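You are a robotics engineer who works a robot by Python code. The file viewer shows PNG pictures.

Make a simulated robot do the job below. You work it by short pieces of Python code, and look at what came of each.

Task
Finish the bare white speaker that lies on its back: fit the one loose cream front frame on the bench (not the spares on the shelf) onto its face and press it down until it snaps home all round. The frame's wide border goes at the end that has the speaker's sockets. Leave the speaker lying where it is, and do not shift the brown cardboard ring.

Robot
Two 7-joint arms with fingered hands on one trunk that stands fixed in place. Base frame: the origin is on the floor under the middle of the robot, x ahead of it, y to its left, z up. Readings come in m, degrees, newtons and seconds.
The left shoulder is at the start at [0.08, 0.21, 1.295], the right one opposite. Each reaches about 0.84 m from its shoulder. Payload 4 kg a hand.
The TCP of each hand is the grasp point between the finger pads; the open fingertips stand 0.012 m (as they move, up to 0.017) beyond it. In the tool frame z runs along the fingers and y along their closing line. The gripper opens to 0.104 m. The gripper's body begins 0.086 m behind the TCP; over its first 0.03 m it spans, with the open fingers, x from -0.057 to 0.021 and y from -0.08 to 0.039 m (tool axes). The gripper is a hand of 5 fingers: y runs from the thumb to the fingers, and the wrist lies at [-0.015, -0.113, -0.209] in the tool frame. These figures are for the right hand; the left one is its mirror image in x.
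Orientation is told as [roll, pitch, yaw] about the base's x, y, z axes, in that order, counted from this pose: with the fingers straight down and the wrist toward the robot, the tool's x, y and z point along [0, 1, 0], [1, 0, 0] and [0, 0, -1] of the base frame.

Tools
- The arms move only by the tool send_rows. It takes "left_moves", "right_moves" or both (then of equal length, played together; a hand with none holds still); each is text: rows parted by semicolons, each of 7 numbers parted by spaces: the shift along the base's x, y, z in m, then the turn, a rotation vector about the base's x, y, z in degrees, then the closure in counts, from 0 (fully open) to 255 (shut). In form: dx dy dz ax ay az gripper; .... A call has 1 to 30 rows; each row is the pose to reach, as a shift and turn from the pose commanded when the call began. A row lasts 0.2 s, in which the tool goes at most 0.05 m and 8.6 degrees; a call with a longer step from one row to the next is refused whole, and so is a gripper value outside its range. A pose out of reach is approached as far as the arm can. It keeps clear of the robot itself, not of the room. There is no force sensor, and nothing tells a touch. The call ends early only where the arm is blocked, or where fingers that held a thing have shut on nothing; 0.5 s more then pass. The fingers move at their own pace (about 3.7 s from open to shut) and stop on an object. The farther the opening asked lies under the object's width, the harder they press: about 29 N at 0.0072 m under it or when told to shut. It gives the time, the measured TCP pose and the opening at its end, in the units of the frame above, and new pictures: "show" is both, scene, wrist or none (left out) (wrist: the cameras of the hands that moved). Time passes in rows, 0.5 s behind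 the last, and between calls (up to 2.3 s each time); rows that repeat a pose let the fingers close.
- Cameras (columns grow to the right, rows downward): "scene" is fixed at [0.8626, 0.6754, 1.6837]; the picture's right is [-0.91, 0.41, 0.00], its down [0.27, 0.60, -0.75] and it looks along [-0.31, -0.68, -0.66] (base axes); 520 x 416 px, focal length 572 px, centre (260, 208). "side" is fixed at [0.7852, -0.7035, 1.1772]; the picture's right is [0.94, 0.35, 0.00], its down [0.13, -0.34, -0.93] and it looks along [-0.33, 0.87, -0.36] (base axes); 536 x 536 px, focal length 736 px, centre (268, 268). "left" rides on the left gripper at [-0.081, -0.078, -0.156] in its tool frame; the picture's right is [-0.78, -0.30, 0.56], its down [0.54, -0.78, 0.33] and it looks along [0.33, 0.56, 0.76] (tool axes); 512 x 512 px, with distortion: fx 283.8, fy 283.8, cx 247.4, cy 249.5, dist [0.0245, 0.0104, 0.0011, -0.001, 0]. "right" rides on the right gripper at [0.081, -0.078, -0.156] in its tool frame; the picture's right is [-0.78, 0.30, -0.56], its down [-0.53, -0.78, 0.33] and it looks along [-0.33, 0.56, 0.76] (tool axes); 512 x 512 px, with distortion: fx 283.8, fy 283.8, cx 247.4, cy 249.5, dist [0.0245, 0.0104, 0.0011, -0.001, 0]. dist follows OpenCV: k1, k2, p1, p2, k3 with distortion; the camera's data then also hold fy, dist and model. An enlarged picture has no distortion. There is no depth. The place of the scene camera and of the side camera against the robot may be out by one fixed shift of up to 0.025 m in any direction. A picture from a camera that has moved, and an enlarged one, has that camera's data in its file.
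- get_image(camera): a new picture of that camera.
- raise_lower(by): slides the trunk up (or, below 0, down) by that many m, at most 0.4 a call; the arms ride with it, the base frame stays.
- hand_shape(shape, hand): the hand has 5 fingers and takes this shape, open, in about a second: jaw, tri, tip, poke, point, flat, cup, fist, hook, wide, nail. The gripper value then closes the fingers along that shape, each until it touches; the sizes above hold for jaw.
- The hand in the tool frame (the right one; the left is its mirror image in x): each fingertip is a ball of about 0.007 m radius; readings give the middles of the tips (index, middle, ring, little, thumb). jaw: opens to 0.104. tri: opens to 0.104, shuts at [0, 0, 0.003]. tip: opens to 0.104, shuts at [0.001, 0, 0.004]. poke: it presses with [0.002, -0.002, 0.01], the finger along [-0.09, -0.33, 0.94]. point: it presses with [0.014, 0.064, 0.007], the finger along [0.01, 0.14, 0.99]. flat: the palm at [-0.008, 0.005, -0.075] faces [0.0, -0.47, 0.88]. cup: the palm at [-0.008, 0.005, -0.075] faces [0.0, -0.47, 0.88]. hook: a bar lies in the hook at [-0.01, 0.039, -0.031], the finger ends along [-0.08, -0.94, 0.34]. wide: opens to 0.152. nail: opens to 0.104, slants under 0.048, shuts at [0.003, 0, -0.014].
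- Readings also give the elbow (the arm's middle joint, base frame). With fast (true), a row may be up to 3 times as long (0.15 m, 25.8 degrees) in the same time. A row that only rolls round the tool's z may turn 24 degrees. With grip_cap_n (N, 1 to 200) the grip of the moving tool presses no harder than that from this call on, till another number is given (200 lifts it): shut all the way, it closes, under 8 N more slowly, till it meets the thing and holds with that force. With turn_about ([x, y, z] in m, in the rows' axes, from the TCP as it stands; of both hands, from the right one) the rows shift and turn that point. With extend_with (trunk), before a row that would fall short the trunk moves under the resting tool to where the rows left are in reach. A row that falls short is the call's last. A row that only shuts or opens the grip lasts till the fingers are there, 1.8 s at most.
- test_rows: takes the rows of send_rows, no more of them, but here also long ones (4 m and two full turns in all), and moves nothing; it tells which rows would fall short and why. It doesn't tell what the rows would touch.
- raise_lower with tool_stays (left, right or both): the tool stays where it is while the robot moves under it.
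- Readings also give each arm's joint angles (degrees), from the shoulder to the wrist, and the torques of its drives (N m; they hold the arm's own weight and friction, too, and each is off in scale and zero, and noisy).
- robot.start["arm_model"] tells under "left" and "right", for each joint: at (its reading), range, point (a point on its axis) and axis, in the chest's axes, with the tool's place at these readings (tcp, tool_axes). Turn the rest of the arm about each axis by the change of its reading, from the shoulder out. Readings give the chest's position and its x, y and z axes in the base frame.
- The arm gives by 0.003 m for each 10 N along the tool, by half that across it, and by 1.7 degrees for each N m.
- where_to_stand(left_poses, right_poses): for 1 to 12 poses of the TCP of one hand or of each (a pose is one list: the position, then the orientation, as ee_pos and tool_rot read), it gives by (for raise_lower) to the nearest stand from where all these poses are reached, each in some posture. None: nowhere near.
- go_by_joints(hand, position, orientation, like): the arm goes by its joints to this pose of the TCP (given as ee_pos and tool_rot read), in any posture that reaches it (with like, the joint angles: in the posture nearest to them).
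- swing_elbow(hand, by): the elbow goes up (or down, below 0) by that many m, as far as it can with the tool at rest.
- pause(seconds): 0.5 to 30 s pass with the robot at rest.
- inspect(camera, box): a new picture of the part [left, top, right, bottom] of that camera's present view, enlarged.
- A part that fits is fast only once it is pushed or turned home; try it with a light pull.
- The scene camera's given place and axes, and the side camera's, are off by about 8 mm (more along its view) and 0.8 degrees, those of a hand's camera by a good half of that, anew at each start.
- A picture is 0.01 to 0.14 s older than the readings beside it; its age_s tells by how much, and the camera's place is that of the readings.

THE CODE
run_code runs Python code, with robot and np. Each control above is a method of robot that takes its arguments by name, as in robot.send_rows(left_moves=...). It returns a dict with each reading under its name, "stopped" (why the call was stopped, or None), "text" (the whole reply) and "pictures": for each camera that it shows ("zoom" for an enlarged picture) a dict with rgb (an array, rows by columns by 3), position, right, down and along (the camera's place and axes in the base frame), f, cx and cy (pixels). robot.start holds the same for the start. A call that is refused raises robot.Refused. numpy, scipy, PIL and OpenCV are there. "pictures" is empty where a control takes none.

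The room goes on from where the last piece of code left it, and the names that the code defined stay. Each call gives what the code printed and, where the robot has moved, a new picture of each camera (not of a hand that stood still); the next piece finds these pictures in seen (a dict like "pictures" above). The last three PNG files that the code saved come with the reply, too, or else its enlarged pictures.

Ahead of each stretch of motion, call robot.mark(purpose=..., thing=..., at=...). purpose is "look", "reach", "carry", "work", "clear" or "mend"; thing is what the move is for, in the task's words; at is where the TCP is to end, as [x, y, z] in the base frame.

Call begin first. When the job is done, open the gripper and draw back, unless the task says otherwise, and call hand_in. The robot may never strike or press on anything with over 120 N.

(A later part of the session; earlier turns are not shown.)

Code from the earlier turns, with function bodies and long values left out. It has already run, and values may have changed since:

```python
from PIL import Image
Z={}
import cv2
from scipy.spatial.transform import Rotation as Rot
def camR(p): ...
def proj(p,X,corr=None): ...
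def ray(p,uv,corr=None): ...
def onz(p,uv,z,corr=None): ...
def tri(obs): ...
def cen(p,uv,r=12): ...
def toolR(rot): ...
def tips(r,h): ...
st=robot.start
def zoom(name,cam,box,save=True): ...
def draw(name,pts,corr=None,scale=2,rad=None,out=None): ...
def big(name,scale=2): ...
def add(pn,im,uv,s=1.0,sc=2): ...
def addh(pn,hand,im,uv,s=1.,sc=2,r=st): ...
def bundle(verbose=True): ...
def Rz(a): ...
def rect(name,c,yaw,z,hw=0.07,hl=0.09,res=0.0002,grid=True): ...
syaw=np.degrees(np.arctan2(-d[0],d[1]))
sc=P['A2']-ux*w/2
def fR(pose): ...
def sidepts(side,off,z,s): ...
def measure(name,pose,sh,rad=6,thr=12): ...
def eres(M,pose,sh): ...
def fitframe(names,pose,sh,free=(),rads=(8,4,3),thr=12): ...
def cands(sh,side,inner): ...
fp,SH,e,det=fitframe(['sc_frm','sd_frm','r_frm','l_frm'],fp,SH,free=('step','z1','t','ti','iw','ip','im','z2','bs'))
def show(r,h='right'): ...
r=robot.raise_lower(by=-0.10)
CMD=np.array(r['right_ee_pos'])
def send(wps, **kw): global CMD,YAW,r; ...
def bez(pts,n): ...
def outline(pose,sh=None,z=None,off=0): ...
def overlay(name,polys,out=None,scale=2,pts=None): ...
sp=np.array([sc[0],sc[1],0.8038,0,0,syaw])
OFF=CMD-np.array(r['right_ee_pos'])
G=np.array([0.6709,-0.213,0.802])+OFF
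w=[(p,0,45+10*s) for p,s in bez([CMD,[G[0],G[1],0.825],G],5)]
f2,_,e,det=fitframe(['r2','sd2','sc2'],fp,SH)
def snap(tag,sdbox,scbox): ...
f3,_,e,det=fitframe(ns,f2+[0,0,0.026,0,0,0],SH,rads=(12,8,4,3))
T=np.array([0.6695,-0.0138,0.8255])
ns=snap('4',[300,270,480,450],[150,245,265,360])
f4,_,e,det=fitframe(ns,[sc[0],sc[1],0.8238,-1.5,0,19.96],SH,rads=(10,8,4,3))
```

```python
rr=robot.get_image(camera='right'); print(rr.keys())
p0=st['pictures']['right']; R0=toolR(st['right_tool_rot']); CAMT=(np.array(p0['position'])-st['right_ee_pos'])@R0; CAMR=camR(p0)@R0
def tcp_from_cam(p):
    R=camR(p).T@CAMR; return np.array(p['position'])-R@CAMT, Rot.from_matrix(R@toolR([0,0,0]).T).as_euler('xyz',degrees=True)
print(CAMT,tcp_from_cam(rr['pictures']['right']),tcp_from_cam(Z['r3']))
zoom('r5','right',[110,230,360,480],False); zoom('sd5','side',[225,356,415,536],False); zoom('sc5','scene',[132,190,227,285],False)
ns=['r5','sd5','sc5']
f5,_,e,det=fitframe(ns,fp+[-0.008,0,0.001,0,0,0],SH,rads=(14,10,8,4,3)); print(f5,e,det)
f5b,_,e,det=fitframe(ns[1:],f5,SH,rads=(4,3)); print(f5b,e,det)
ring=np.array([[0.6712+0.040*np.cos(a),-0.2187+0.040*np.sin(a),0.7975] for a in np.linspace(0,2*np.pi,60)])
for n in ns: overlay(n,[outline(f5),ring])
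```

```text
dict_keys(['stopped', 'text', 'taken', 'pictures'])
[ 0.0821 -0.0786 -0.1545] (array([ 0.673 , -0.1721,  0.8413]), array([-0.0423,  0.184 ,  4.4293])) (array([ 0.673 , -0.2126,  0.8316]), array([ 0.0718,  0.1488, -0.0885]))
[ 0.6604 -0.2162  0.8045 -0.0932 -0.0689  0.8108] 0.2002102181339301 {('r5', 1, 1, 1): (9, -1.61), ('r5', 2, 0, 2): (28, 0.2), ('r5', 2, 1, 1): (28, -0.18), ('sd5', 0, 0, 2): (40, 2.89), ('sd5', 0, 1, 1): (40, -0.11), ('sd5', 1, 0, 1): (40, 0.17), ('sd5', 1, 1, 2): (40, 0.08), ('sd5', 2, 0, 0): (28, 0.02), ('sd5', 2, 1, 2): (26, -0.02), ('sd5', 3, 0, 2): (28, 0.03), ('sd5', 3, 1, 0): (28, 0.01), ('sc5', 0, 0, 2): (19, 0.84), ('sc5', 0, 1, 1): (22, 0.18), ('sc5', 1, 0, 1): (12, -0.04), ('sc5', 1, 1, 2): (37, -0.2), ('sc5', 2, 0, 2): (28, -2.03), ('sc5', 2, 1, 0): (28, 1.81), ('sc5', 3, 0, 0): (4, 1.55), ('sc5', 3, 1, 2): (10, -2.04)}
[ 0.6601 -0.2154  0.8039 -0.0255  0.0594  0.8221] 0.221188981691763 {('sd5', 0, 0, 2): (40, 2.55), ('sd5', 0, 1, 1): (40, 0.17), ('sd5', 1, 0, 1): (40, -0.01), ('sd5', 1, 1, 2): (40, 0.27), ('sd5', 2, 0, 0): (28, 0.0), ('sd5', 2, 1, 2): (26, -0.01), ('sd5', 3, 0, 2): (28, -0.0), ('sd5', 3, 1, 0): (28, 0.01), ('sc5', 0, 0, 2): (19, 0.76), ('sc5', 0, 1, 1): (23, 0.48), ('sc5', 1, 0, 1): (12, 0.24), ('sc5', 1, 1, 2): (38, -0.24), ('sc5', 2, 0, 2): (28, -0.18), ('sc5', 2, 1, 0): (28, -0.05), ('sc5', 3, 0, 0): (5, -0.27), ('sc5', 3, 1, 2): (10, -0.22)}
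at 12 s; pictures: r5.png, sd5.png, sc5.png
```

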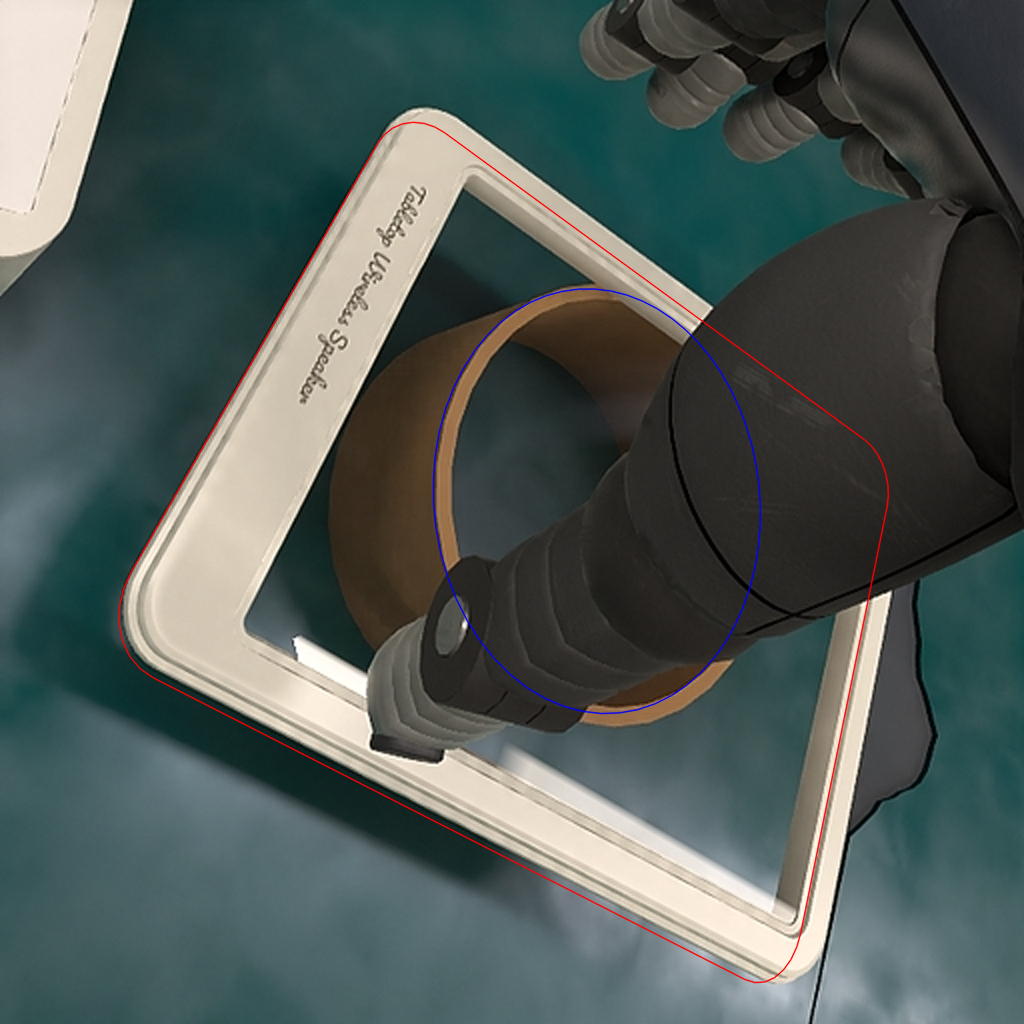

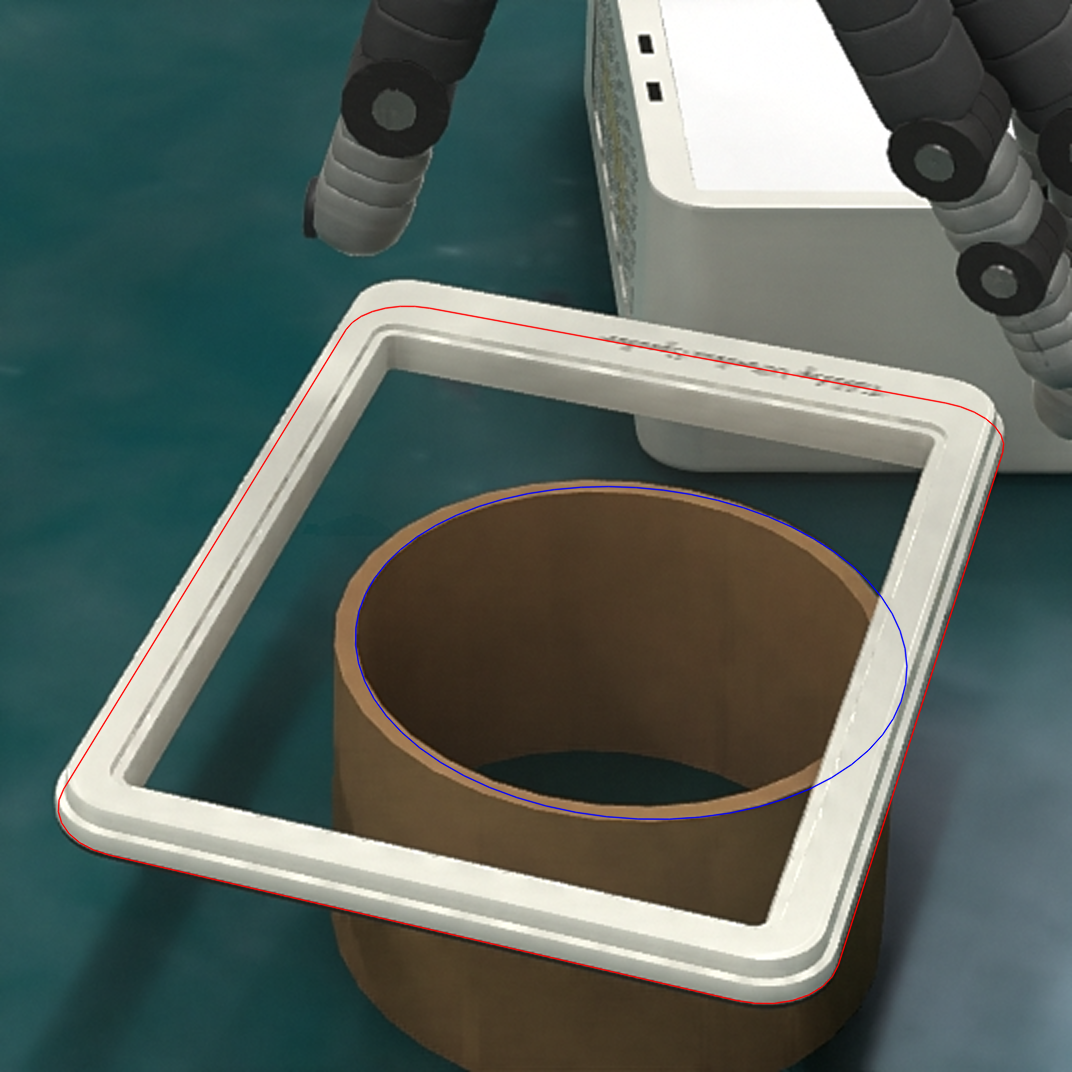

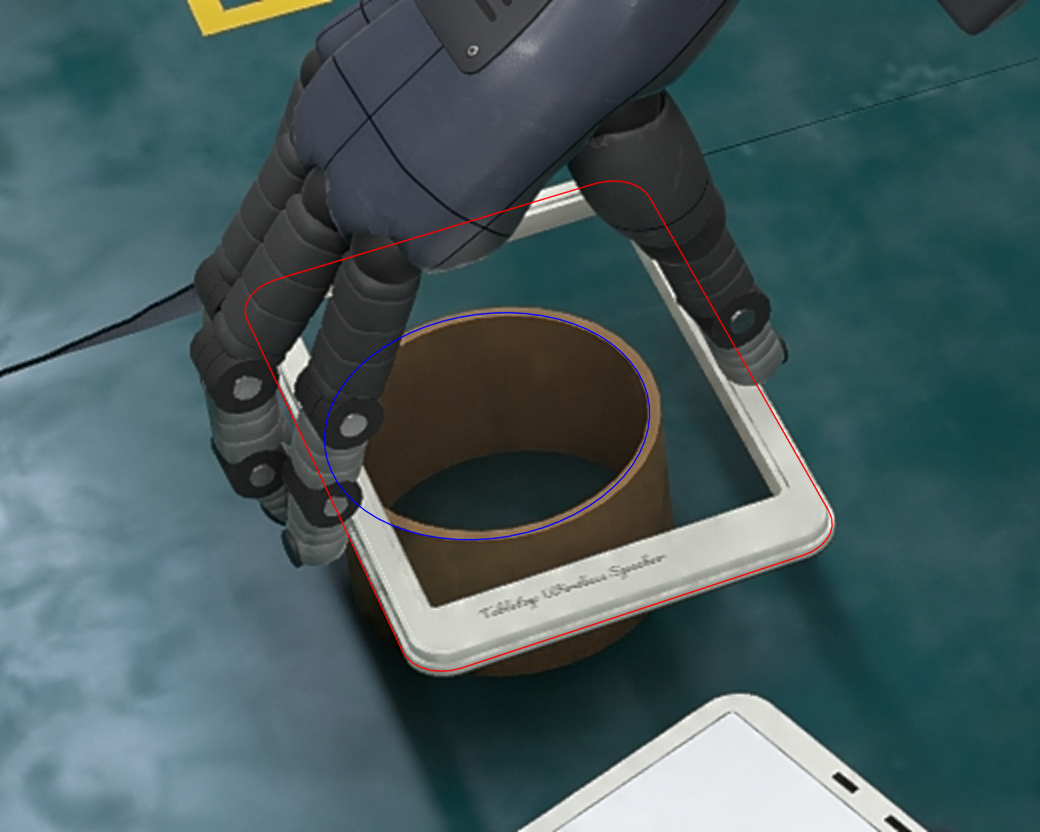

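```python
def E(rpy): return Rot.from_euler('xyz',rpy,degrees=True)
CMD=np.array([0.672,-0.1713,0.8400]); ROT=np.array([0,0.2,4.47]); GR=92
def send(wps,**kw):
    global CMD,ROT,GR,r
    rows=[]
    for p,a,g in wps:
        v=(E(a)*E(ROT).inv()).as_rotvec(degrees=True); d=np.array(p)-CMD
        rows.append(f"{d[0]:.5f} {d[1]:.5f} {d[2]:.5f} {v[0]:.3f} {v[1]:.3f} {v[2]:.3f} {g:.0f}")
    r=robot.send_rows(right_moves=';'.join(rows),**kw); CMD=np.array(wps[-1][0],float); ROT=np.array(wps[-1][1],float); GR=wps[-1][2]
    if r['stopped']: CMD=np.array(r['right_ee_pos']); ROT=np.array(r['right_tool_rot'])
    show(r); return r
fp=f5b
G=np.array([0.6597,-0.2085,0.7978]); A=np.array([0,-3,0.8])
robot.mark(purpose='mend',thing='loose cream front frame',at=list(G))
path=bez([CMD,[G[0],G[1],0.842],[G[0],G[1],0.835],G],9)
gs=[78,64,50,48,48,48,48,48,48]
send([(p,ROT+(A-ROT)*min(1,s*1.5),g) for (p,s),g in zip(path,gs)])
print(tips(r,'right'))
ns=snap('6',[225,346,435,536],[127,185,227,280])
print(tcp_from_cam(Z['r6']))
for n in ns: overlay(n,[outline(fp)],pts=tips(r,'right'))
```

```text
None t 13.9 [0.6587, -0.2099, 0.7961] [-0.2, -2.9, 1.0] gap 0.124 chest [0.0034, 0.0007, 1.1951]
 tips [[0.0063, 0.0675, -0.0027], [-0.0107, 0.0691, -0.0011], [-0.0277, 0.0691, -0.0052], [-0.0433, 0.0642, -0.0238], [0.0, -0.0684, -0.0043]]
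 q [6.6, 35.7, -8.1, 62.5, 5.0, -57.9, -0.5] tau [-0.59, 18.49, 0.34, 7.53, -0.07, 1.39, 0.06]
[[ 0.7259 -0.2024  0.8022]
 [ 0.7278 -0.2194  0.8007]
 [ 0.7279 -0.2364  0.8049]
 [ 0.7224 -0.252   0.8233]
 [ 0.5902 -0.2111  0.7969]]
(array([ 0.6577, -0.2106,  0.7985]), array([-0.0392, -2.9399,  0.928 ]))
at 14 s; pictures: scene, right, side, r6.png, sd6.png, sc6.png
```

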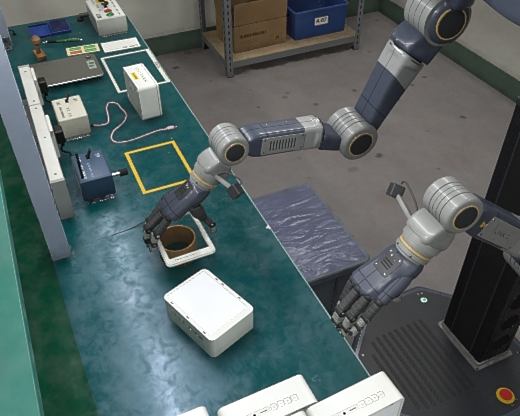

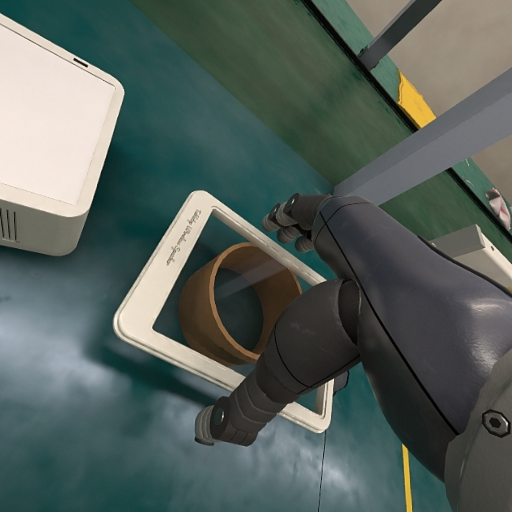

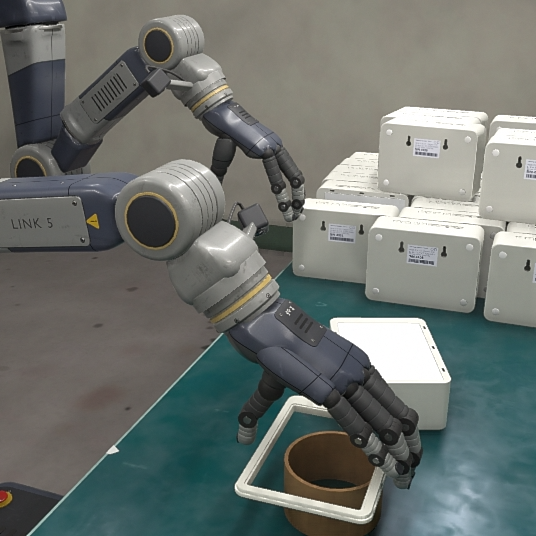

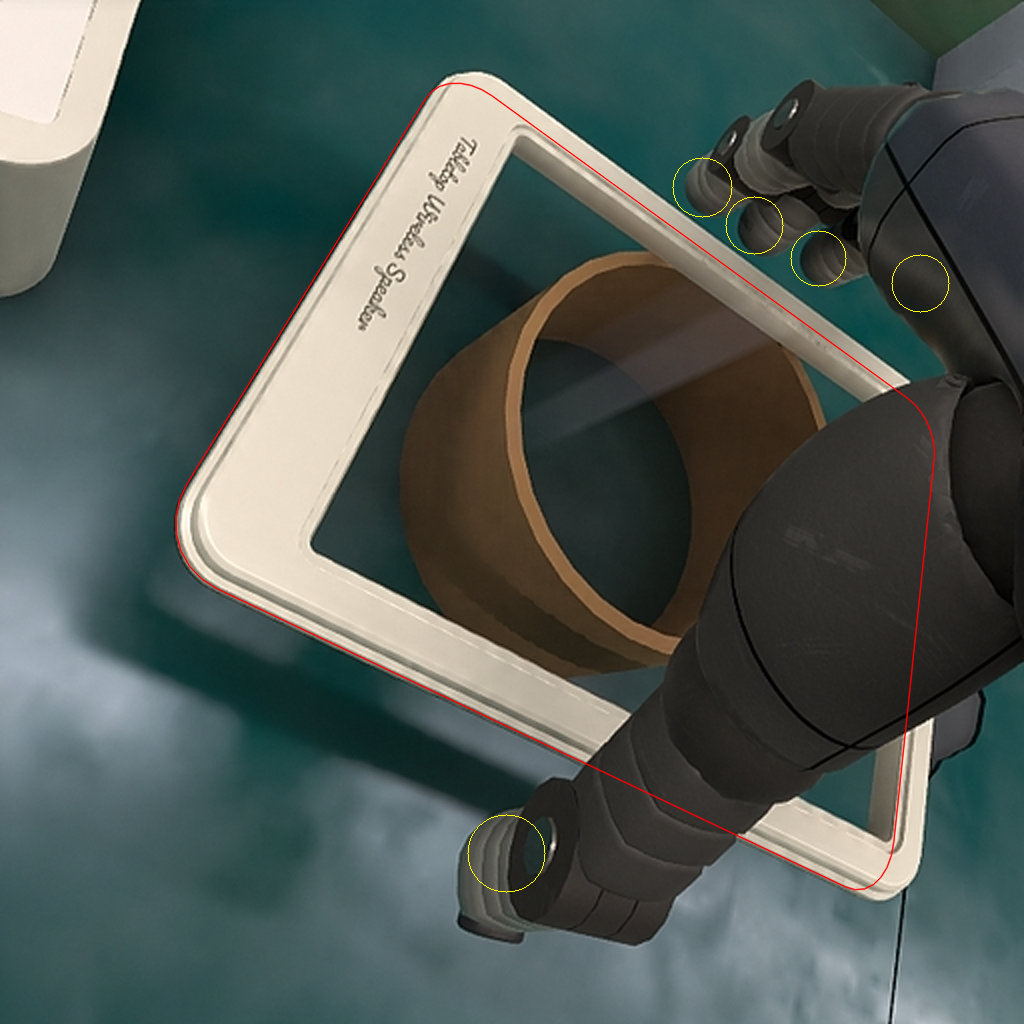

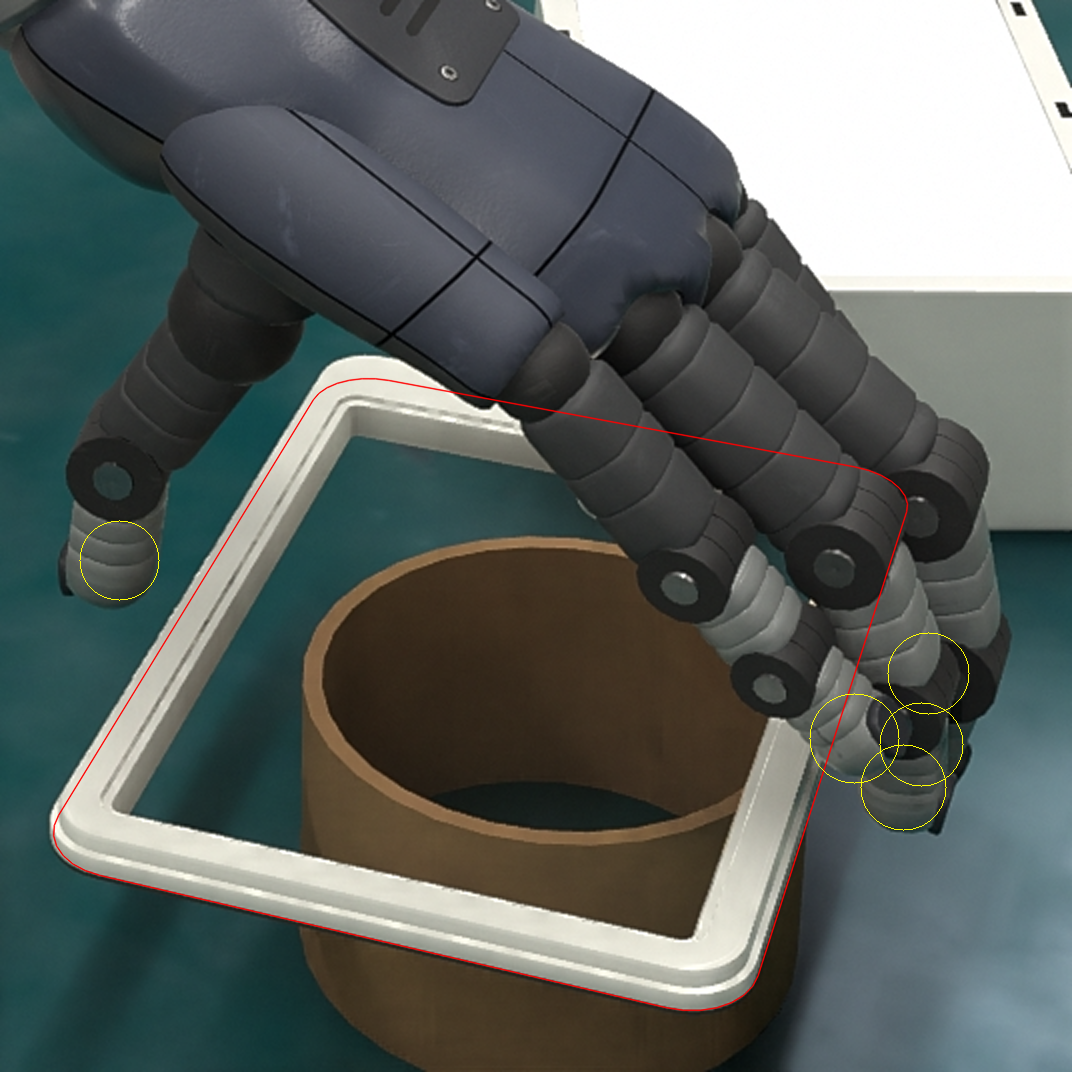

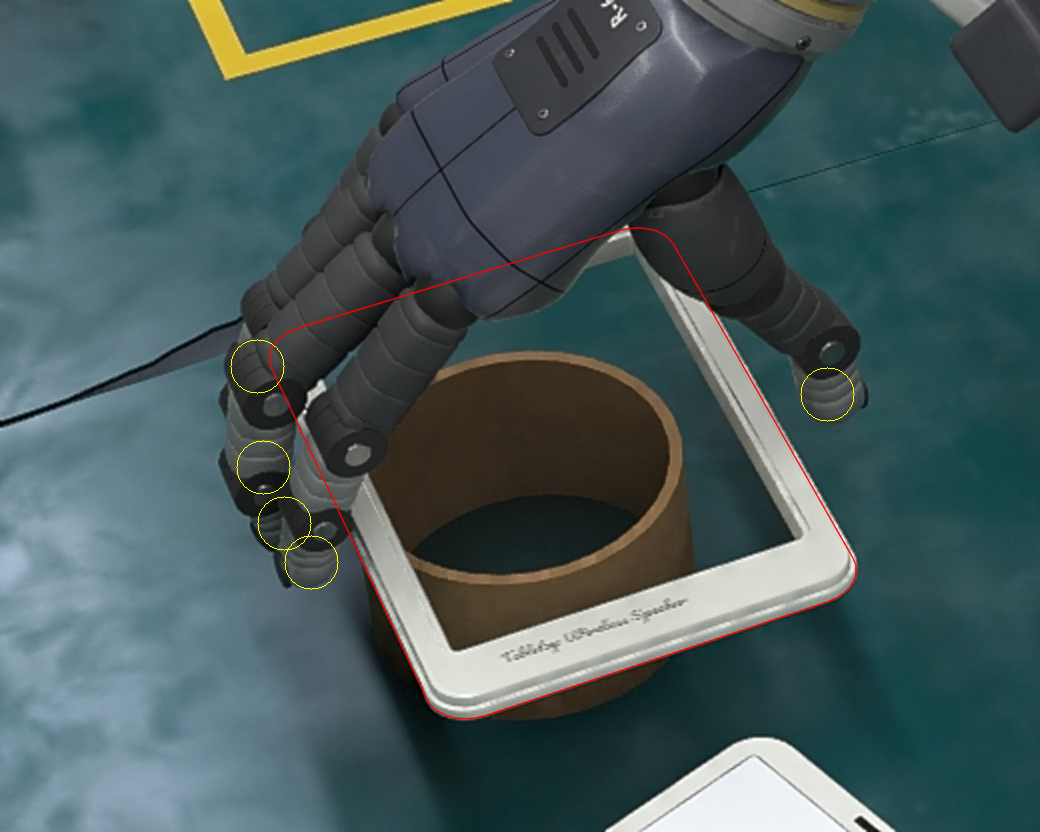

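```python
G=CMD+[0.0008,0,0]
robot.mark(purpose='mend',thing='loose cream front frame',at=list(G))
send([(G,A,62),(G,A,95),(G,A,95)],grip_cap_n=8)
print(tips(r,'right'))
ns=snap('7',[225,346,435,536],[127,185,227,280])
f7,_,e,det=fitframe(ns[1:],fp,SH,rads=(10,8,4,3)); print(f7,e)
for n in ns: overlay(n,[outline(f7)],pts=tips(r,'right'))
```

```text
None t 15.9 [0.6603, -0.2086, 0.7972] [0.0, -3.1, 0.9] gap 0.1002 chest [0.0032, 0.0008, 1.1951]
 tips [[0.0059, 0.0607, 0.0004], [-0.0112, 0.0604, 0.003], [-0.0265, 0.0603, -0.0004], [-0.0421, 0.0526, -0.0167], [0.0009, -0.0605, 0.0007]]
 q [6.6, 35.9, -8.1, 62.3, 5.0, -57.7, -0.4] tau [-0.1, 17.02, 0.5, 7.12, 0.0, 1.08, -0.05]
[[ 0.7208 -0.2017  0.8001]
 [ 0.7209 -0.2188  0.7975]
 [ 0.7209 -0.2342  0.8009]
 [ 0.7126 -0.2499  0.8167]
 [ 0.5999 -0.2086  0.7932]]
[ 0.6607 -0.2154  0.8039 -0.0679  0.0673  0.4989] 0.23229287649724895
at 16 s; pictures: scene, right, side, r7.png, sd7.png, sc7.png
```

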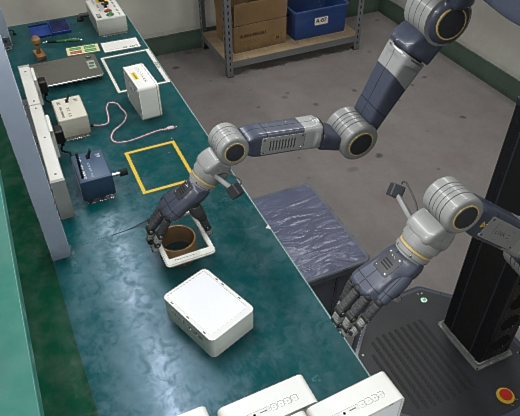

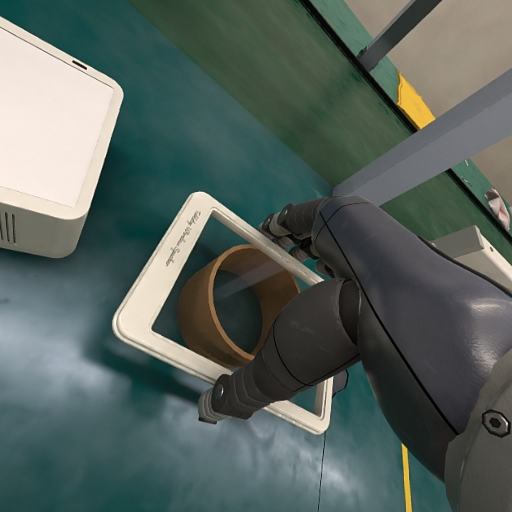

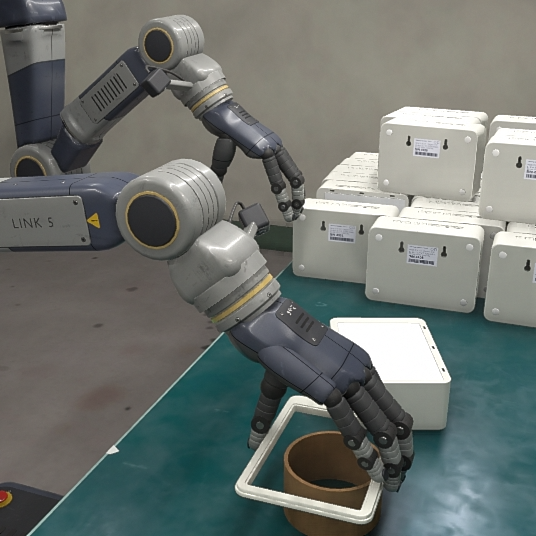

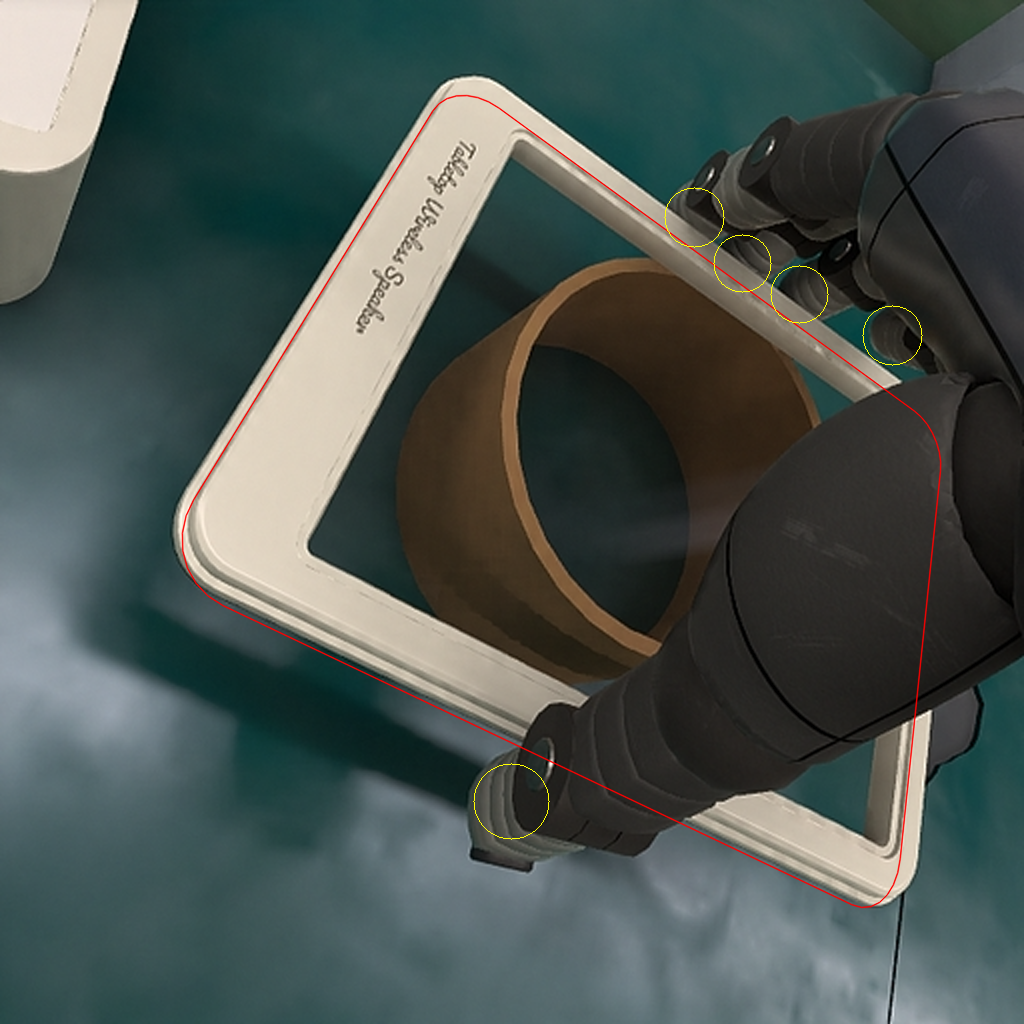

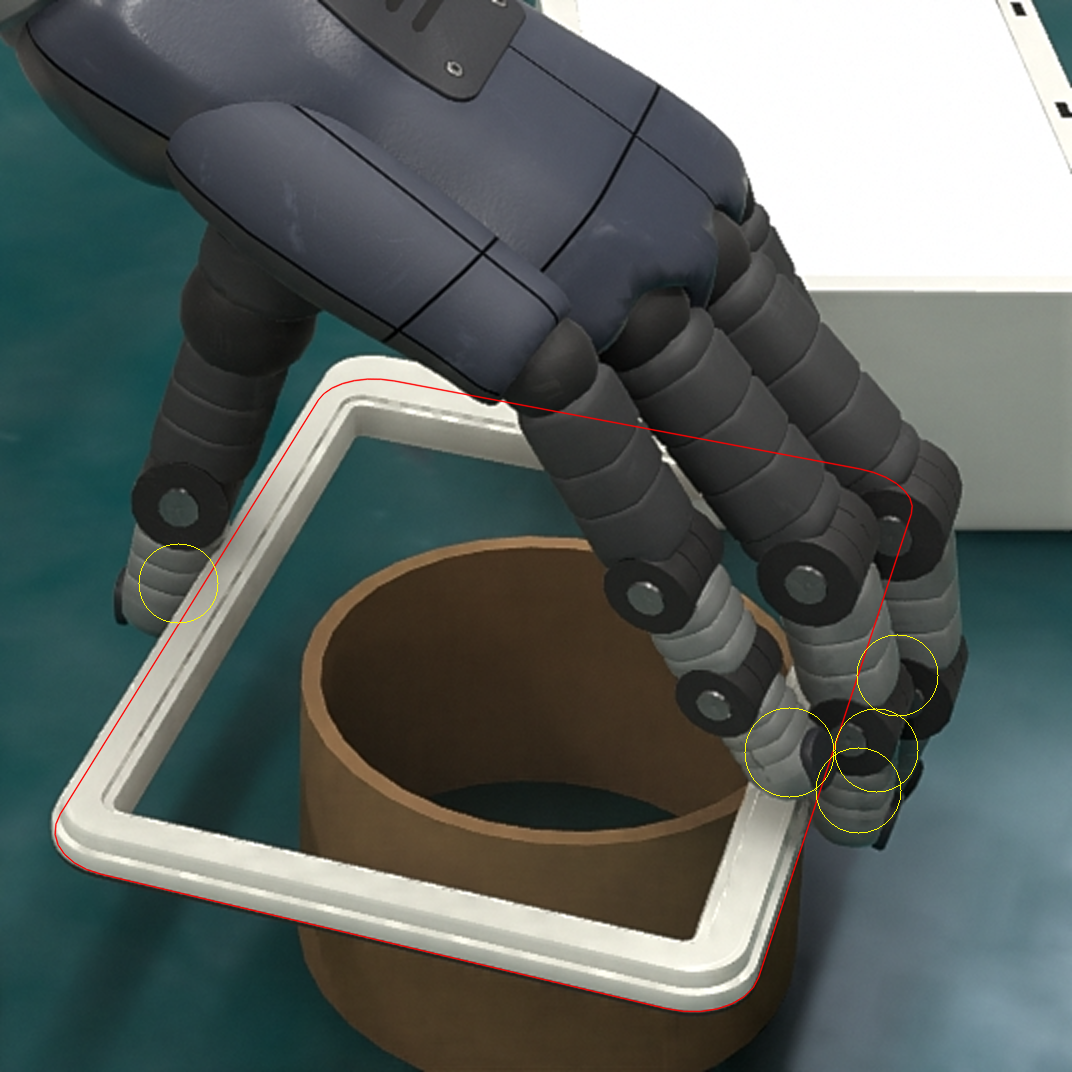

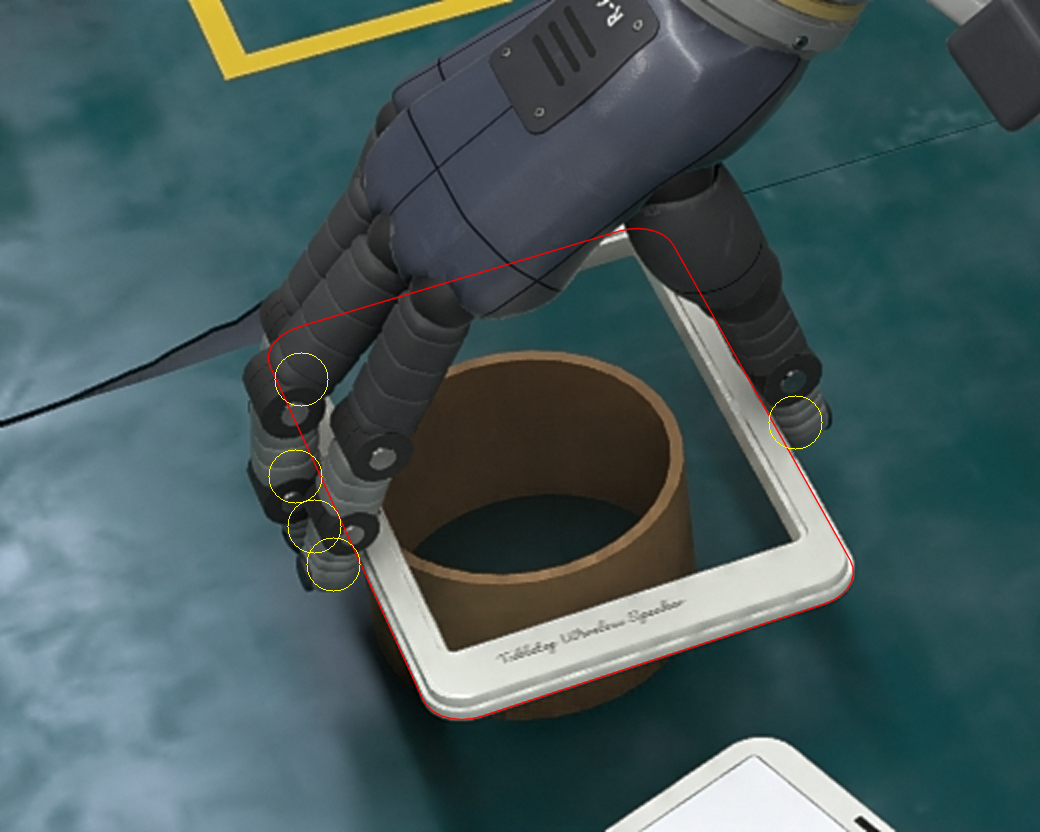

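```python
def inhand(name,guess):
    # pose of frame as if the hand camera stood where it did in r7
    q=dict(Z[name]); 
    for k in('position','right','down','along'): q[k]=Z['r7'][k]
    Z['tmp']=q; f,_,e,det=fitframe(['tmp'],guess,SH,rads=(8,6,4,3)); return f,e,sum(v[0] for v in det.values())
h7=inhand('r7',f7); print(h7)
CG=CMD.copy()
T=CMD+[0,0,0.02]
robot.mark(purpose='carry',thing='loose cream front frame',at=list(T))
send([(p,A,95) for p,s in bez([CMD,T],4)])
ns=snap('8',[225,326,435,536],[125,178,225,273])
print(inhand('r8',h7[0]))
f8,_,e,det=fitframe(ns[1:],f7+[0,0,0.019,0,0,0],SH,rads=(10,8,4,3)); print(f8,e)
def diff(a,b,out):
    ga,gb=Z[a]['rgb'].mean(2),Z[b]['rgb'].mean(2); im=np.dstack([ga,gb,gb]).astype(np.uint8)
    Image.fromarray(cv2.resize(im,None,fx=2,fy=2,interpolation=cv2.INTER_CUBIC)).save(out)
diff('r7','r8','d.png'); overlay('sd8',[outline(f8)])
```

```text
(array([ 0.661 , -0.2136,  0.8051, -0.3863, -0.0292,  0.3676]), np.float64(0.23712145524588896), 195)
None t 17.1 [0.6602, -0.2094, 0.8166] [0.0, -2.9, 1.0] gap 0.1072 chest [0.0035, 0.0007, 1.195]
 tips [[0.0059, 0.0607, 0.0004], [-0.0112, 0.0604, 0.003], [-0.0287, 0.0601, 0.0], [-0.0421, 0.0526, -0.0167], [0.0009, -0.0605, 0.0007]]
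 q [6.6, 36.9, -8.0, 64.7, 5.0, -61.2, -0.3] tau [-0.19, 18.77, 0.47, 7.97, 0.01, 1.28, 0.02]
(array([ 0.6607, -0.2137,  0.8047, -0.9836,  0.0573,  0.4467]), np.float64(0.22275838166071632), 196)
[ 0.6604 -0.2154  0.8228 -0.6974  0.2038  0.5519] 0.25670601177885477
at 17 s; pictures: scene, right, side, d.png, sd8.png
```

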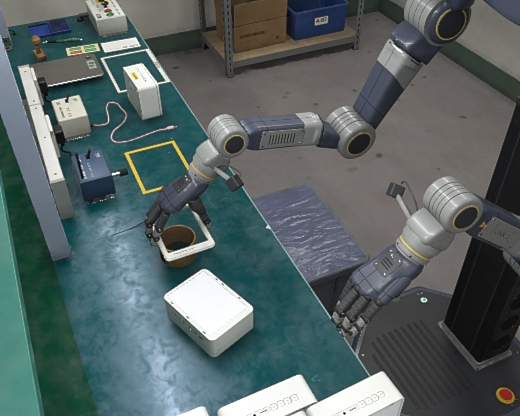

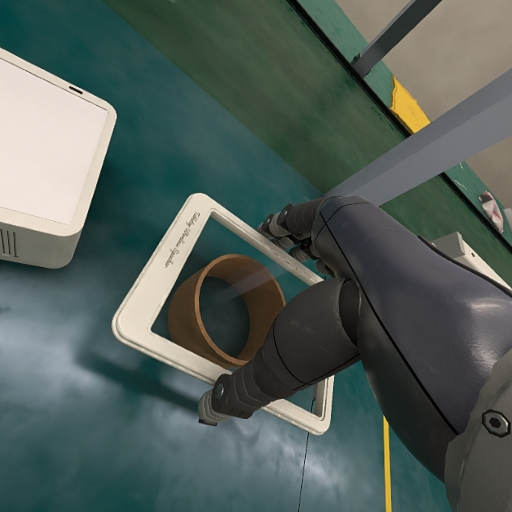

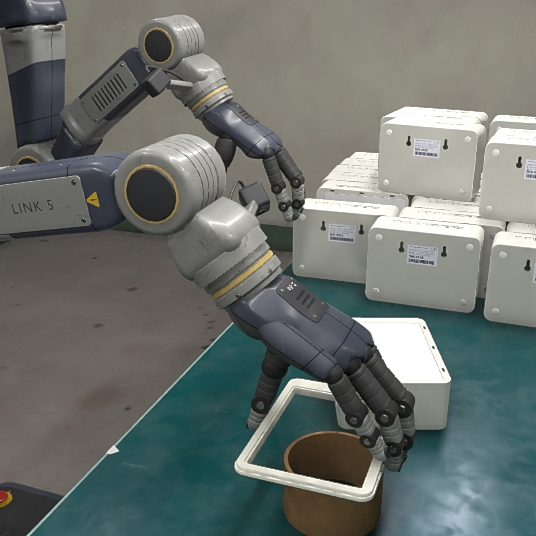

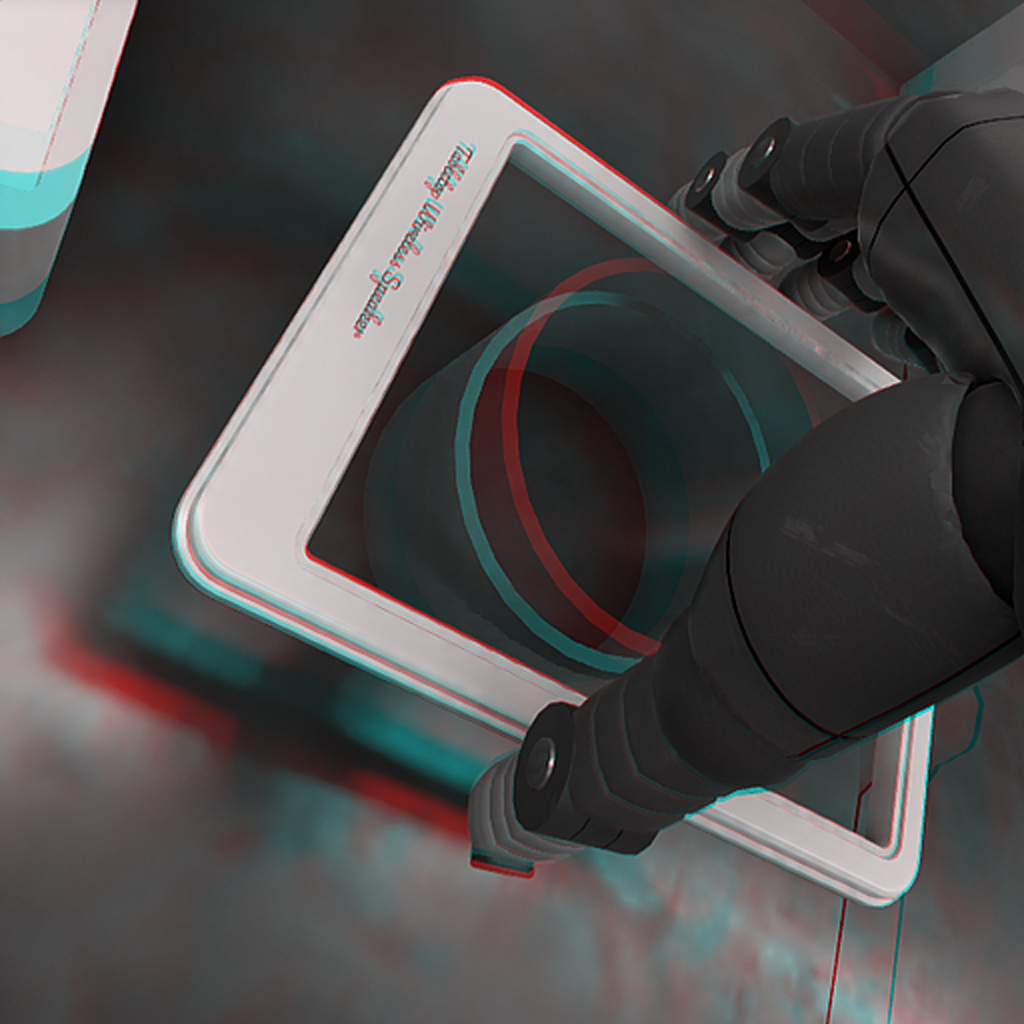

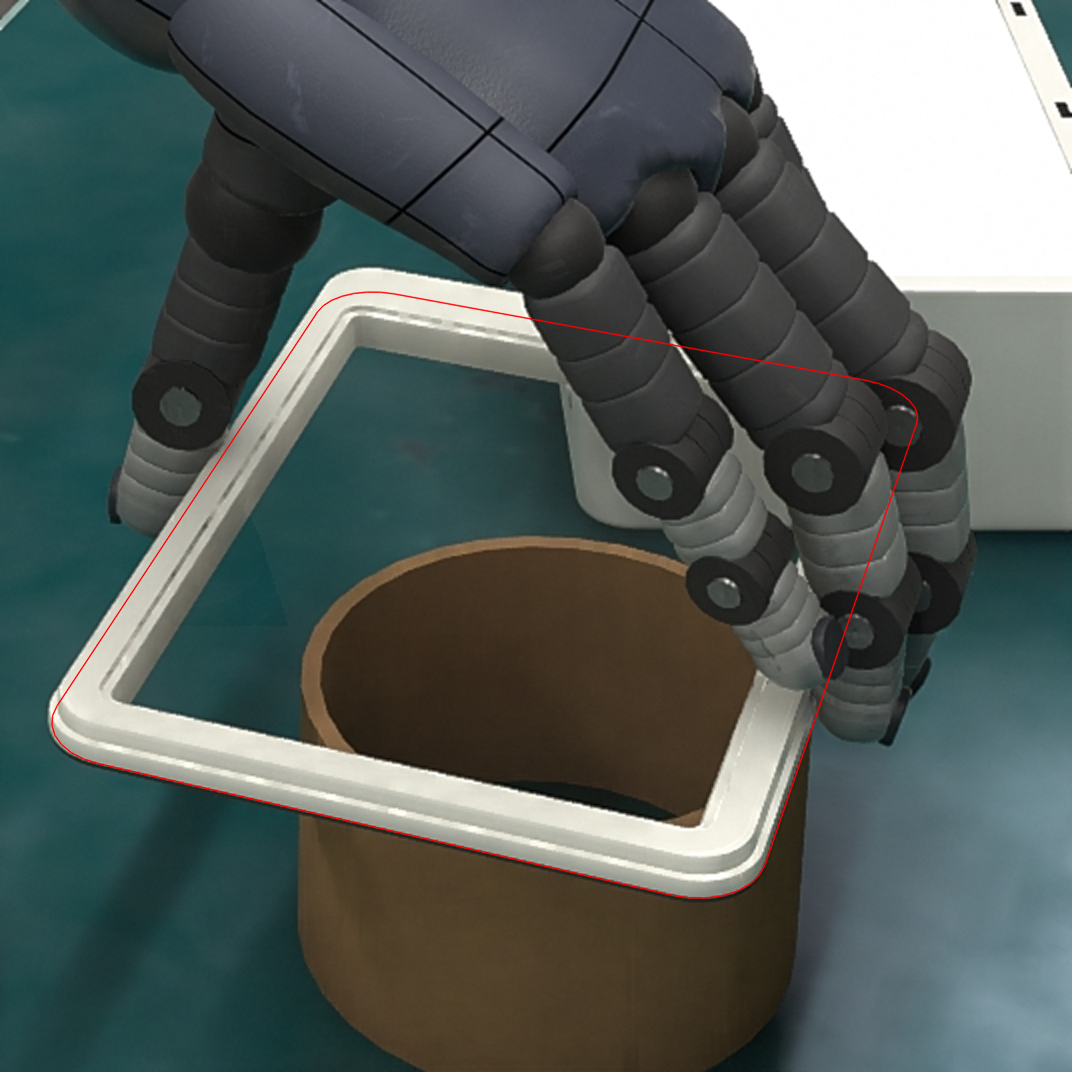

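```python
ns=snap('9',[225,326,435,536],[125,178,225,273])
print(inhand('r9',h7[0]))
f9,_,e,det=fitframe(ns[1:],f8,SH,rads=(10,8,4,3)); print(f9,e)
diff('r8','r9','d.png')
```

```text
(array([ 0.6607, -0.2137,  0.8047, -0.9983,  0.0478,  0.4439]), np.float64(0.22834780551601214), 196)
[ 0.6604 -0.2154  0.8228 -0.7022  0.213   0.5512] 0.2692950691675575
at 17 s; pictures: d.png
```

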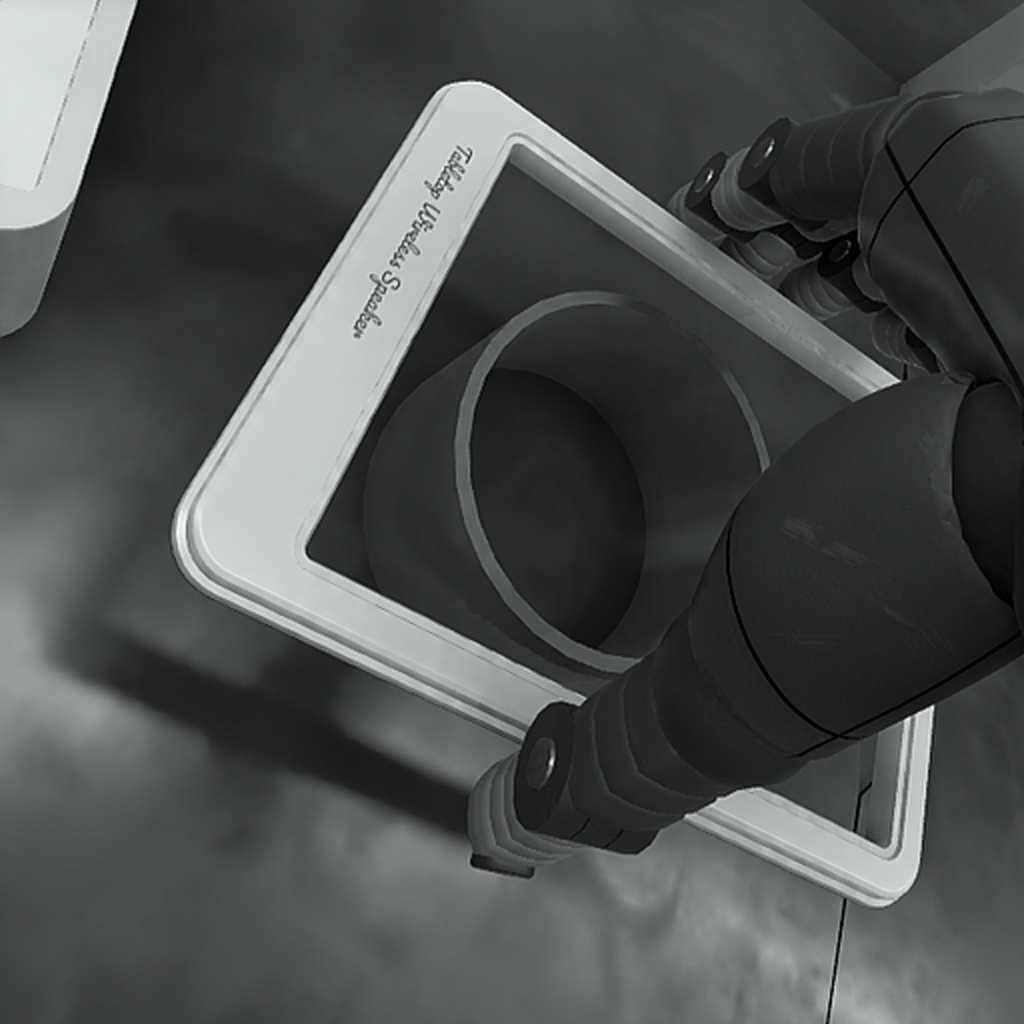

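```python
def aim(fnow,ftar):
    dR=E(ftar[3:])*E(fnow[3:]).inv()
    return np.array(ftar[:3])+dR.apply(CMD-fnow[:3]), (dR*E(ROT)).as_euler('xyz',degrees=True)
T,A2=aim(f9,[sc[0],sc[1],0.824,0,0,syaw]); print(T,A2)
robot.mark(purpose='carry',thing='loose cream front frame',at=list(T-[0,0,0.012]))
send([(p,ROT+(A2-ROT)*s,95) for p,s in bez([CMD,CMD+[0,0.03,0.014],T+[0,-0.02,0.014],T],13)])
ns=snap('10',[300,270,480,450],[150,245,265,360])
print(inhand('r10',h7[0]))
f10,_,e,det=fitframe(ns[1:],[sc[0],sc[1],0.824,0,0,syaw],SH,rads=(8,6,4,3)); print(f10,e,det)
for n in ns: overlay(n,[outline(f10),outline(sp,z=0)])
```

```text
[ 0.6682 -0.0116  0.819 ] [ 0.7024 -3.2158 20.1688]
None t 20.1 [0.6666, -0.011, 0.8174] [0.9, -3.3, 20.0] gap 0.1076 chest [0.0036, 0.0012, 1.195]
 tips [[0.0059, 0.0607, 0.0004], [-0.0112, 0.0604, 0.003], [-0.0287, 0.0601, 0.0], [-0.0421, 0.0526, -0.0167], [-0.0007, -0.0621, 0.0013]]
 q [-10.3, 45.3, -13.1, 51.7, 9.7, -55.7, 0.7] tau [-0.3, 21.74, 0.96, 7.7, 0.05, 1.43, 0.03]
(array([ 0.6613, -0.2137,  0.8045,  0.2061,  0.2852,  0.3633]), np.float64(0.21881390215227028), 176)
[ 0.6697 -0.0161  0.8239  1.4572 -0.4564 19.5952] 0.2374424287236271 {('sd10', 0, 0, 1): (17, 0.51), ('sd10', 0, 1, 2): (37, -0.05), ('sd10', 1, 0, 2): (25, 1.01), ('sd10', 1, 1, 1): (22, 0.3), ('sd10', 2, 0, 0): (27, -0.22), ('sd10', 2, 1, 2): (28, -0.03), ('sd10', 3, 0, 2): (28, 0.24), ('sd10', 3, 1, 0): (10, 0.52), ('sc10', 0, 0, 2): (18, 1.78), ('sc10', 0, 1, 1): (1, -1.75), ('sc10', 1, 0, 0): (32, 0.23), ('sc10', 1, 1, 2): (31, -0.22), ('sc10', 2, 0, 2): (28, 0.26), ('sc10', 2, 1, 0): (28, -0.01), ('sc10', 3, 0, 0): (5, 0.26)}
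at 20 s; pictures: scene, right, side, r10.png, sd10.png, sc10.png
```

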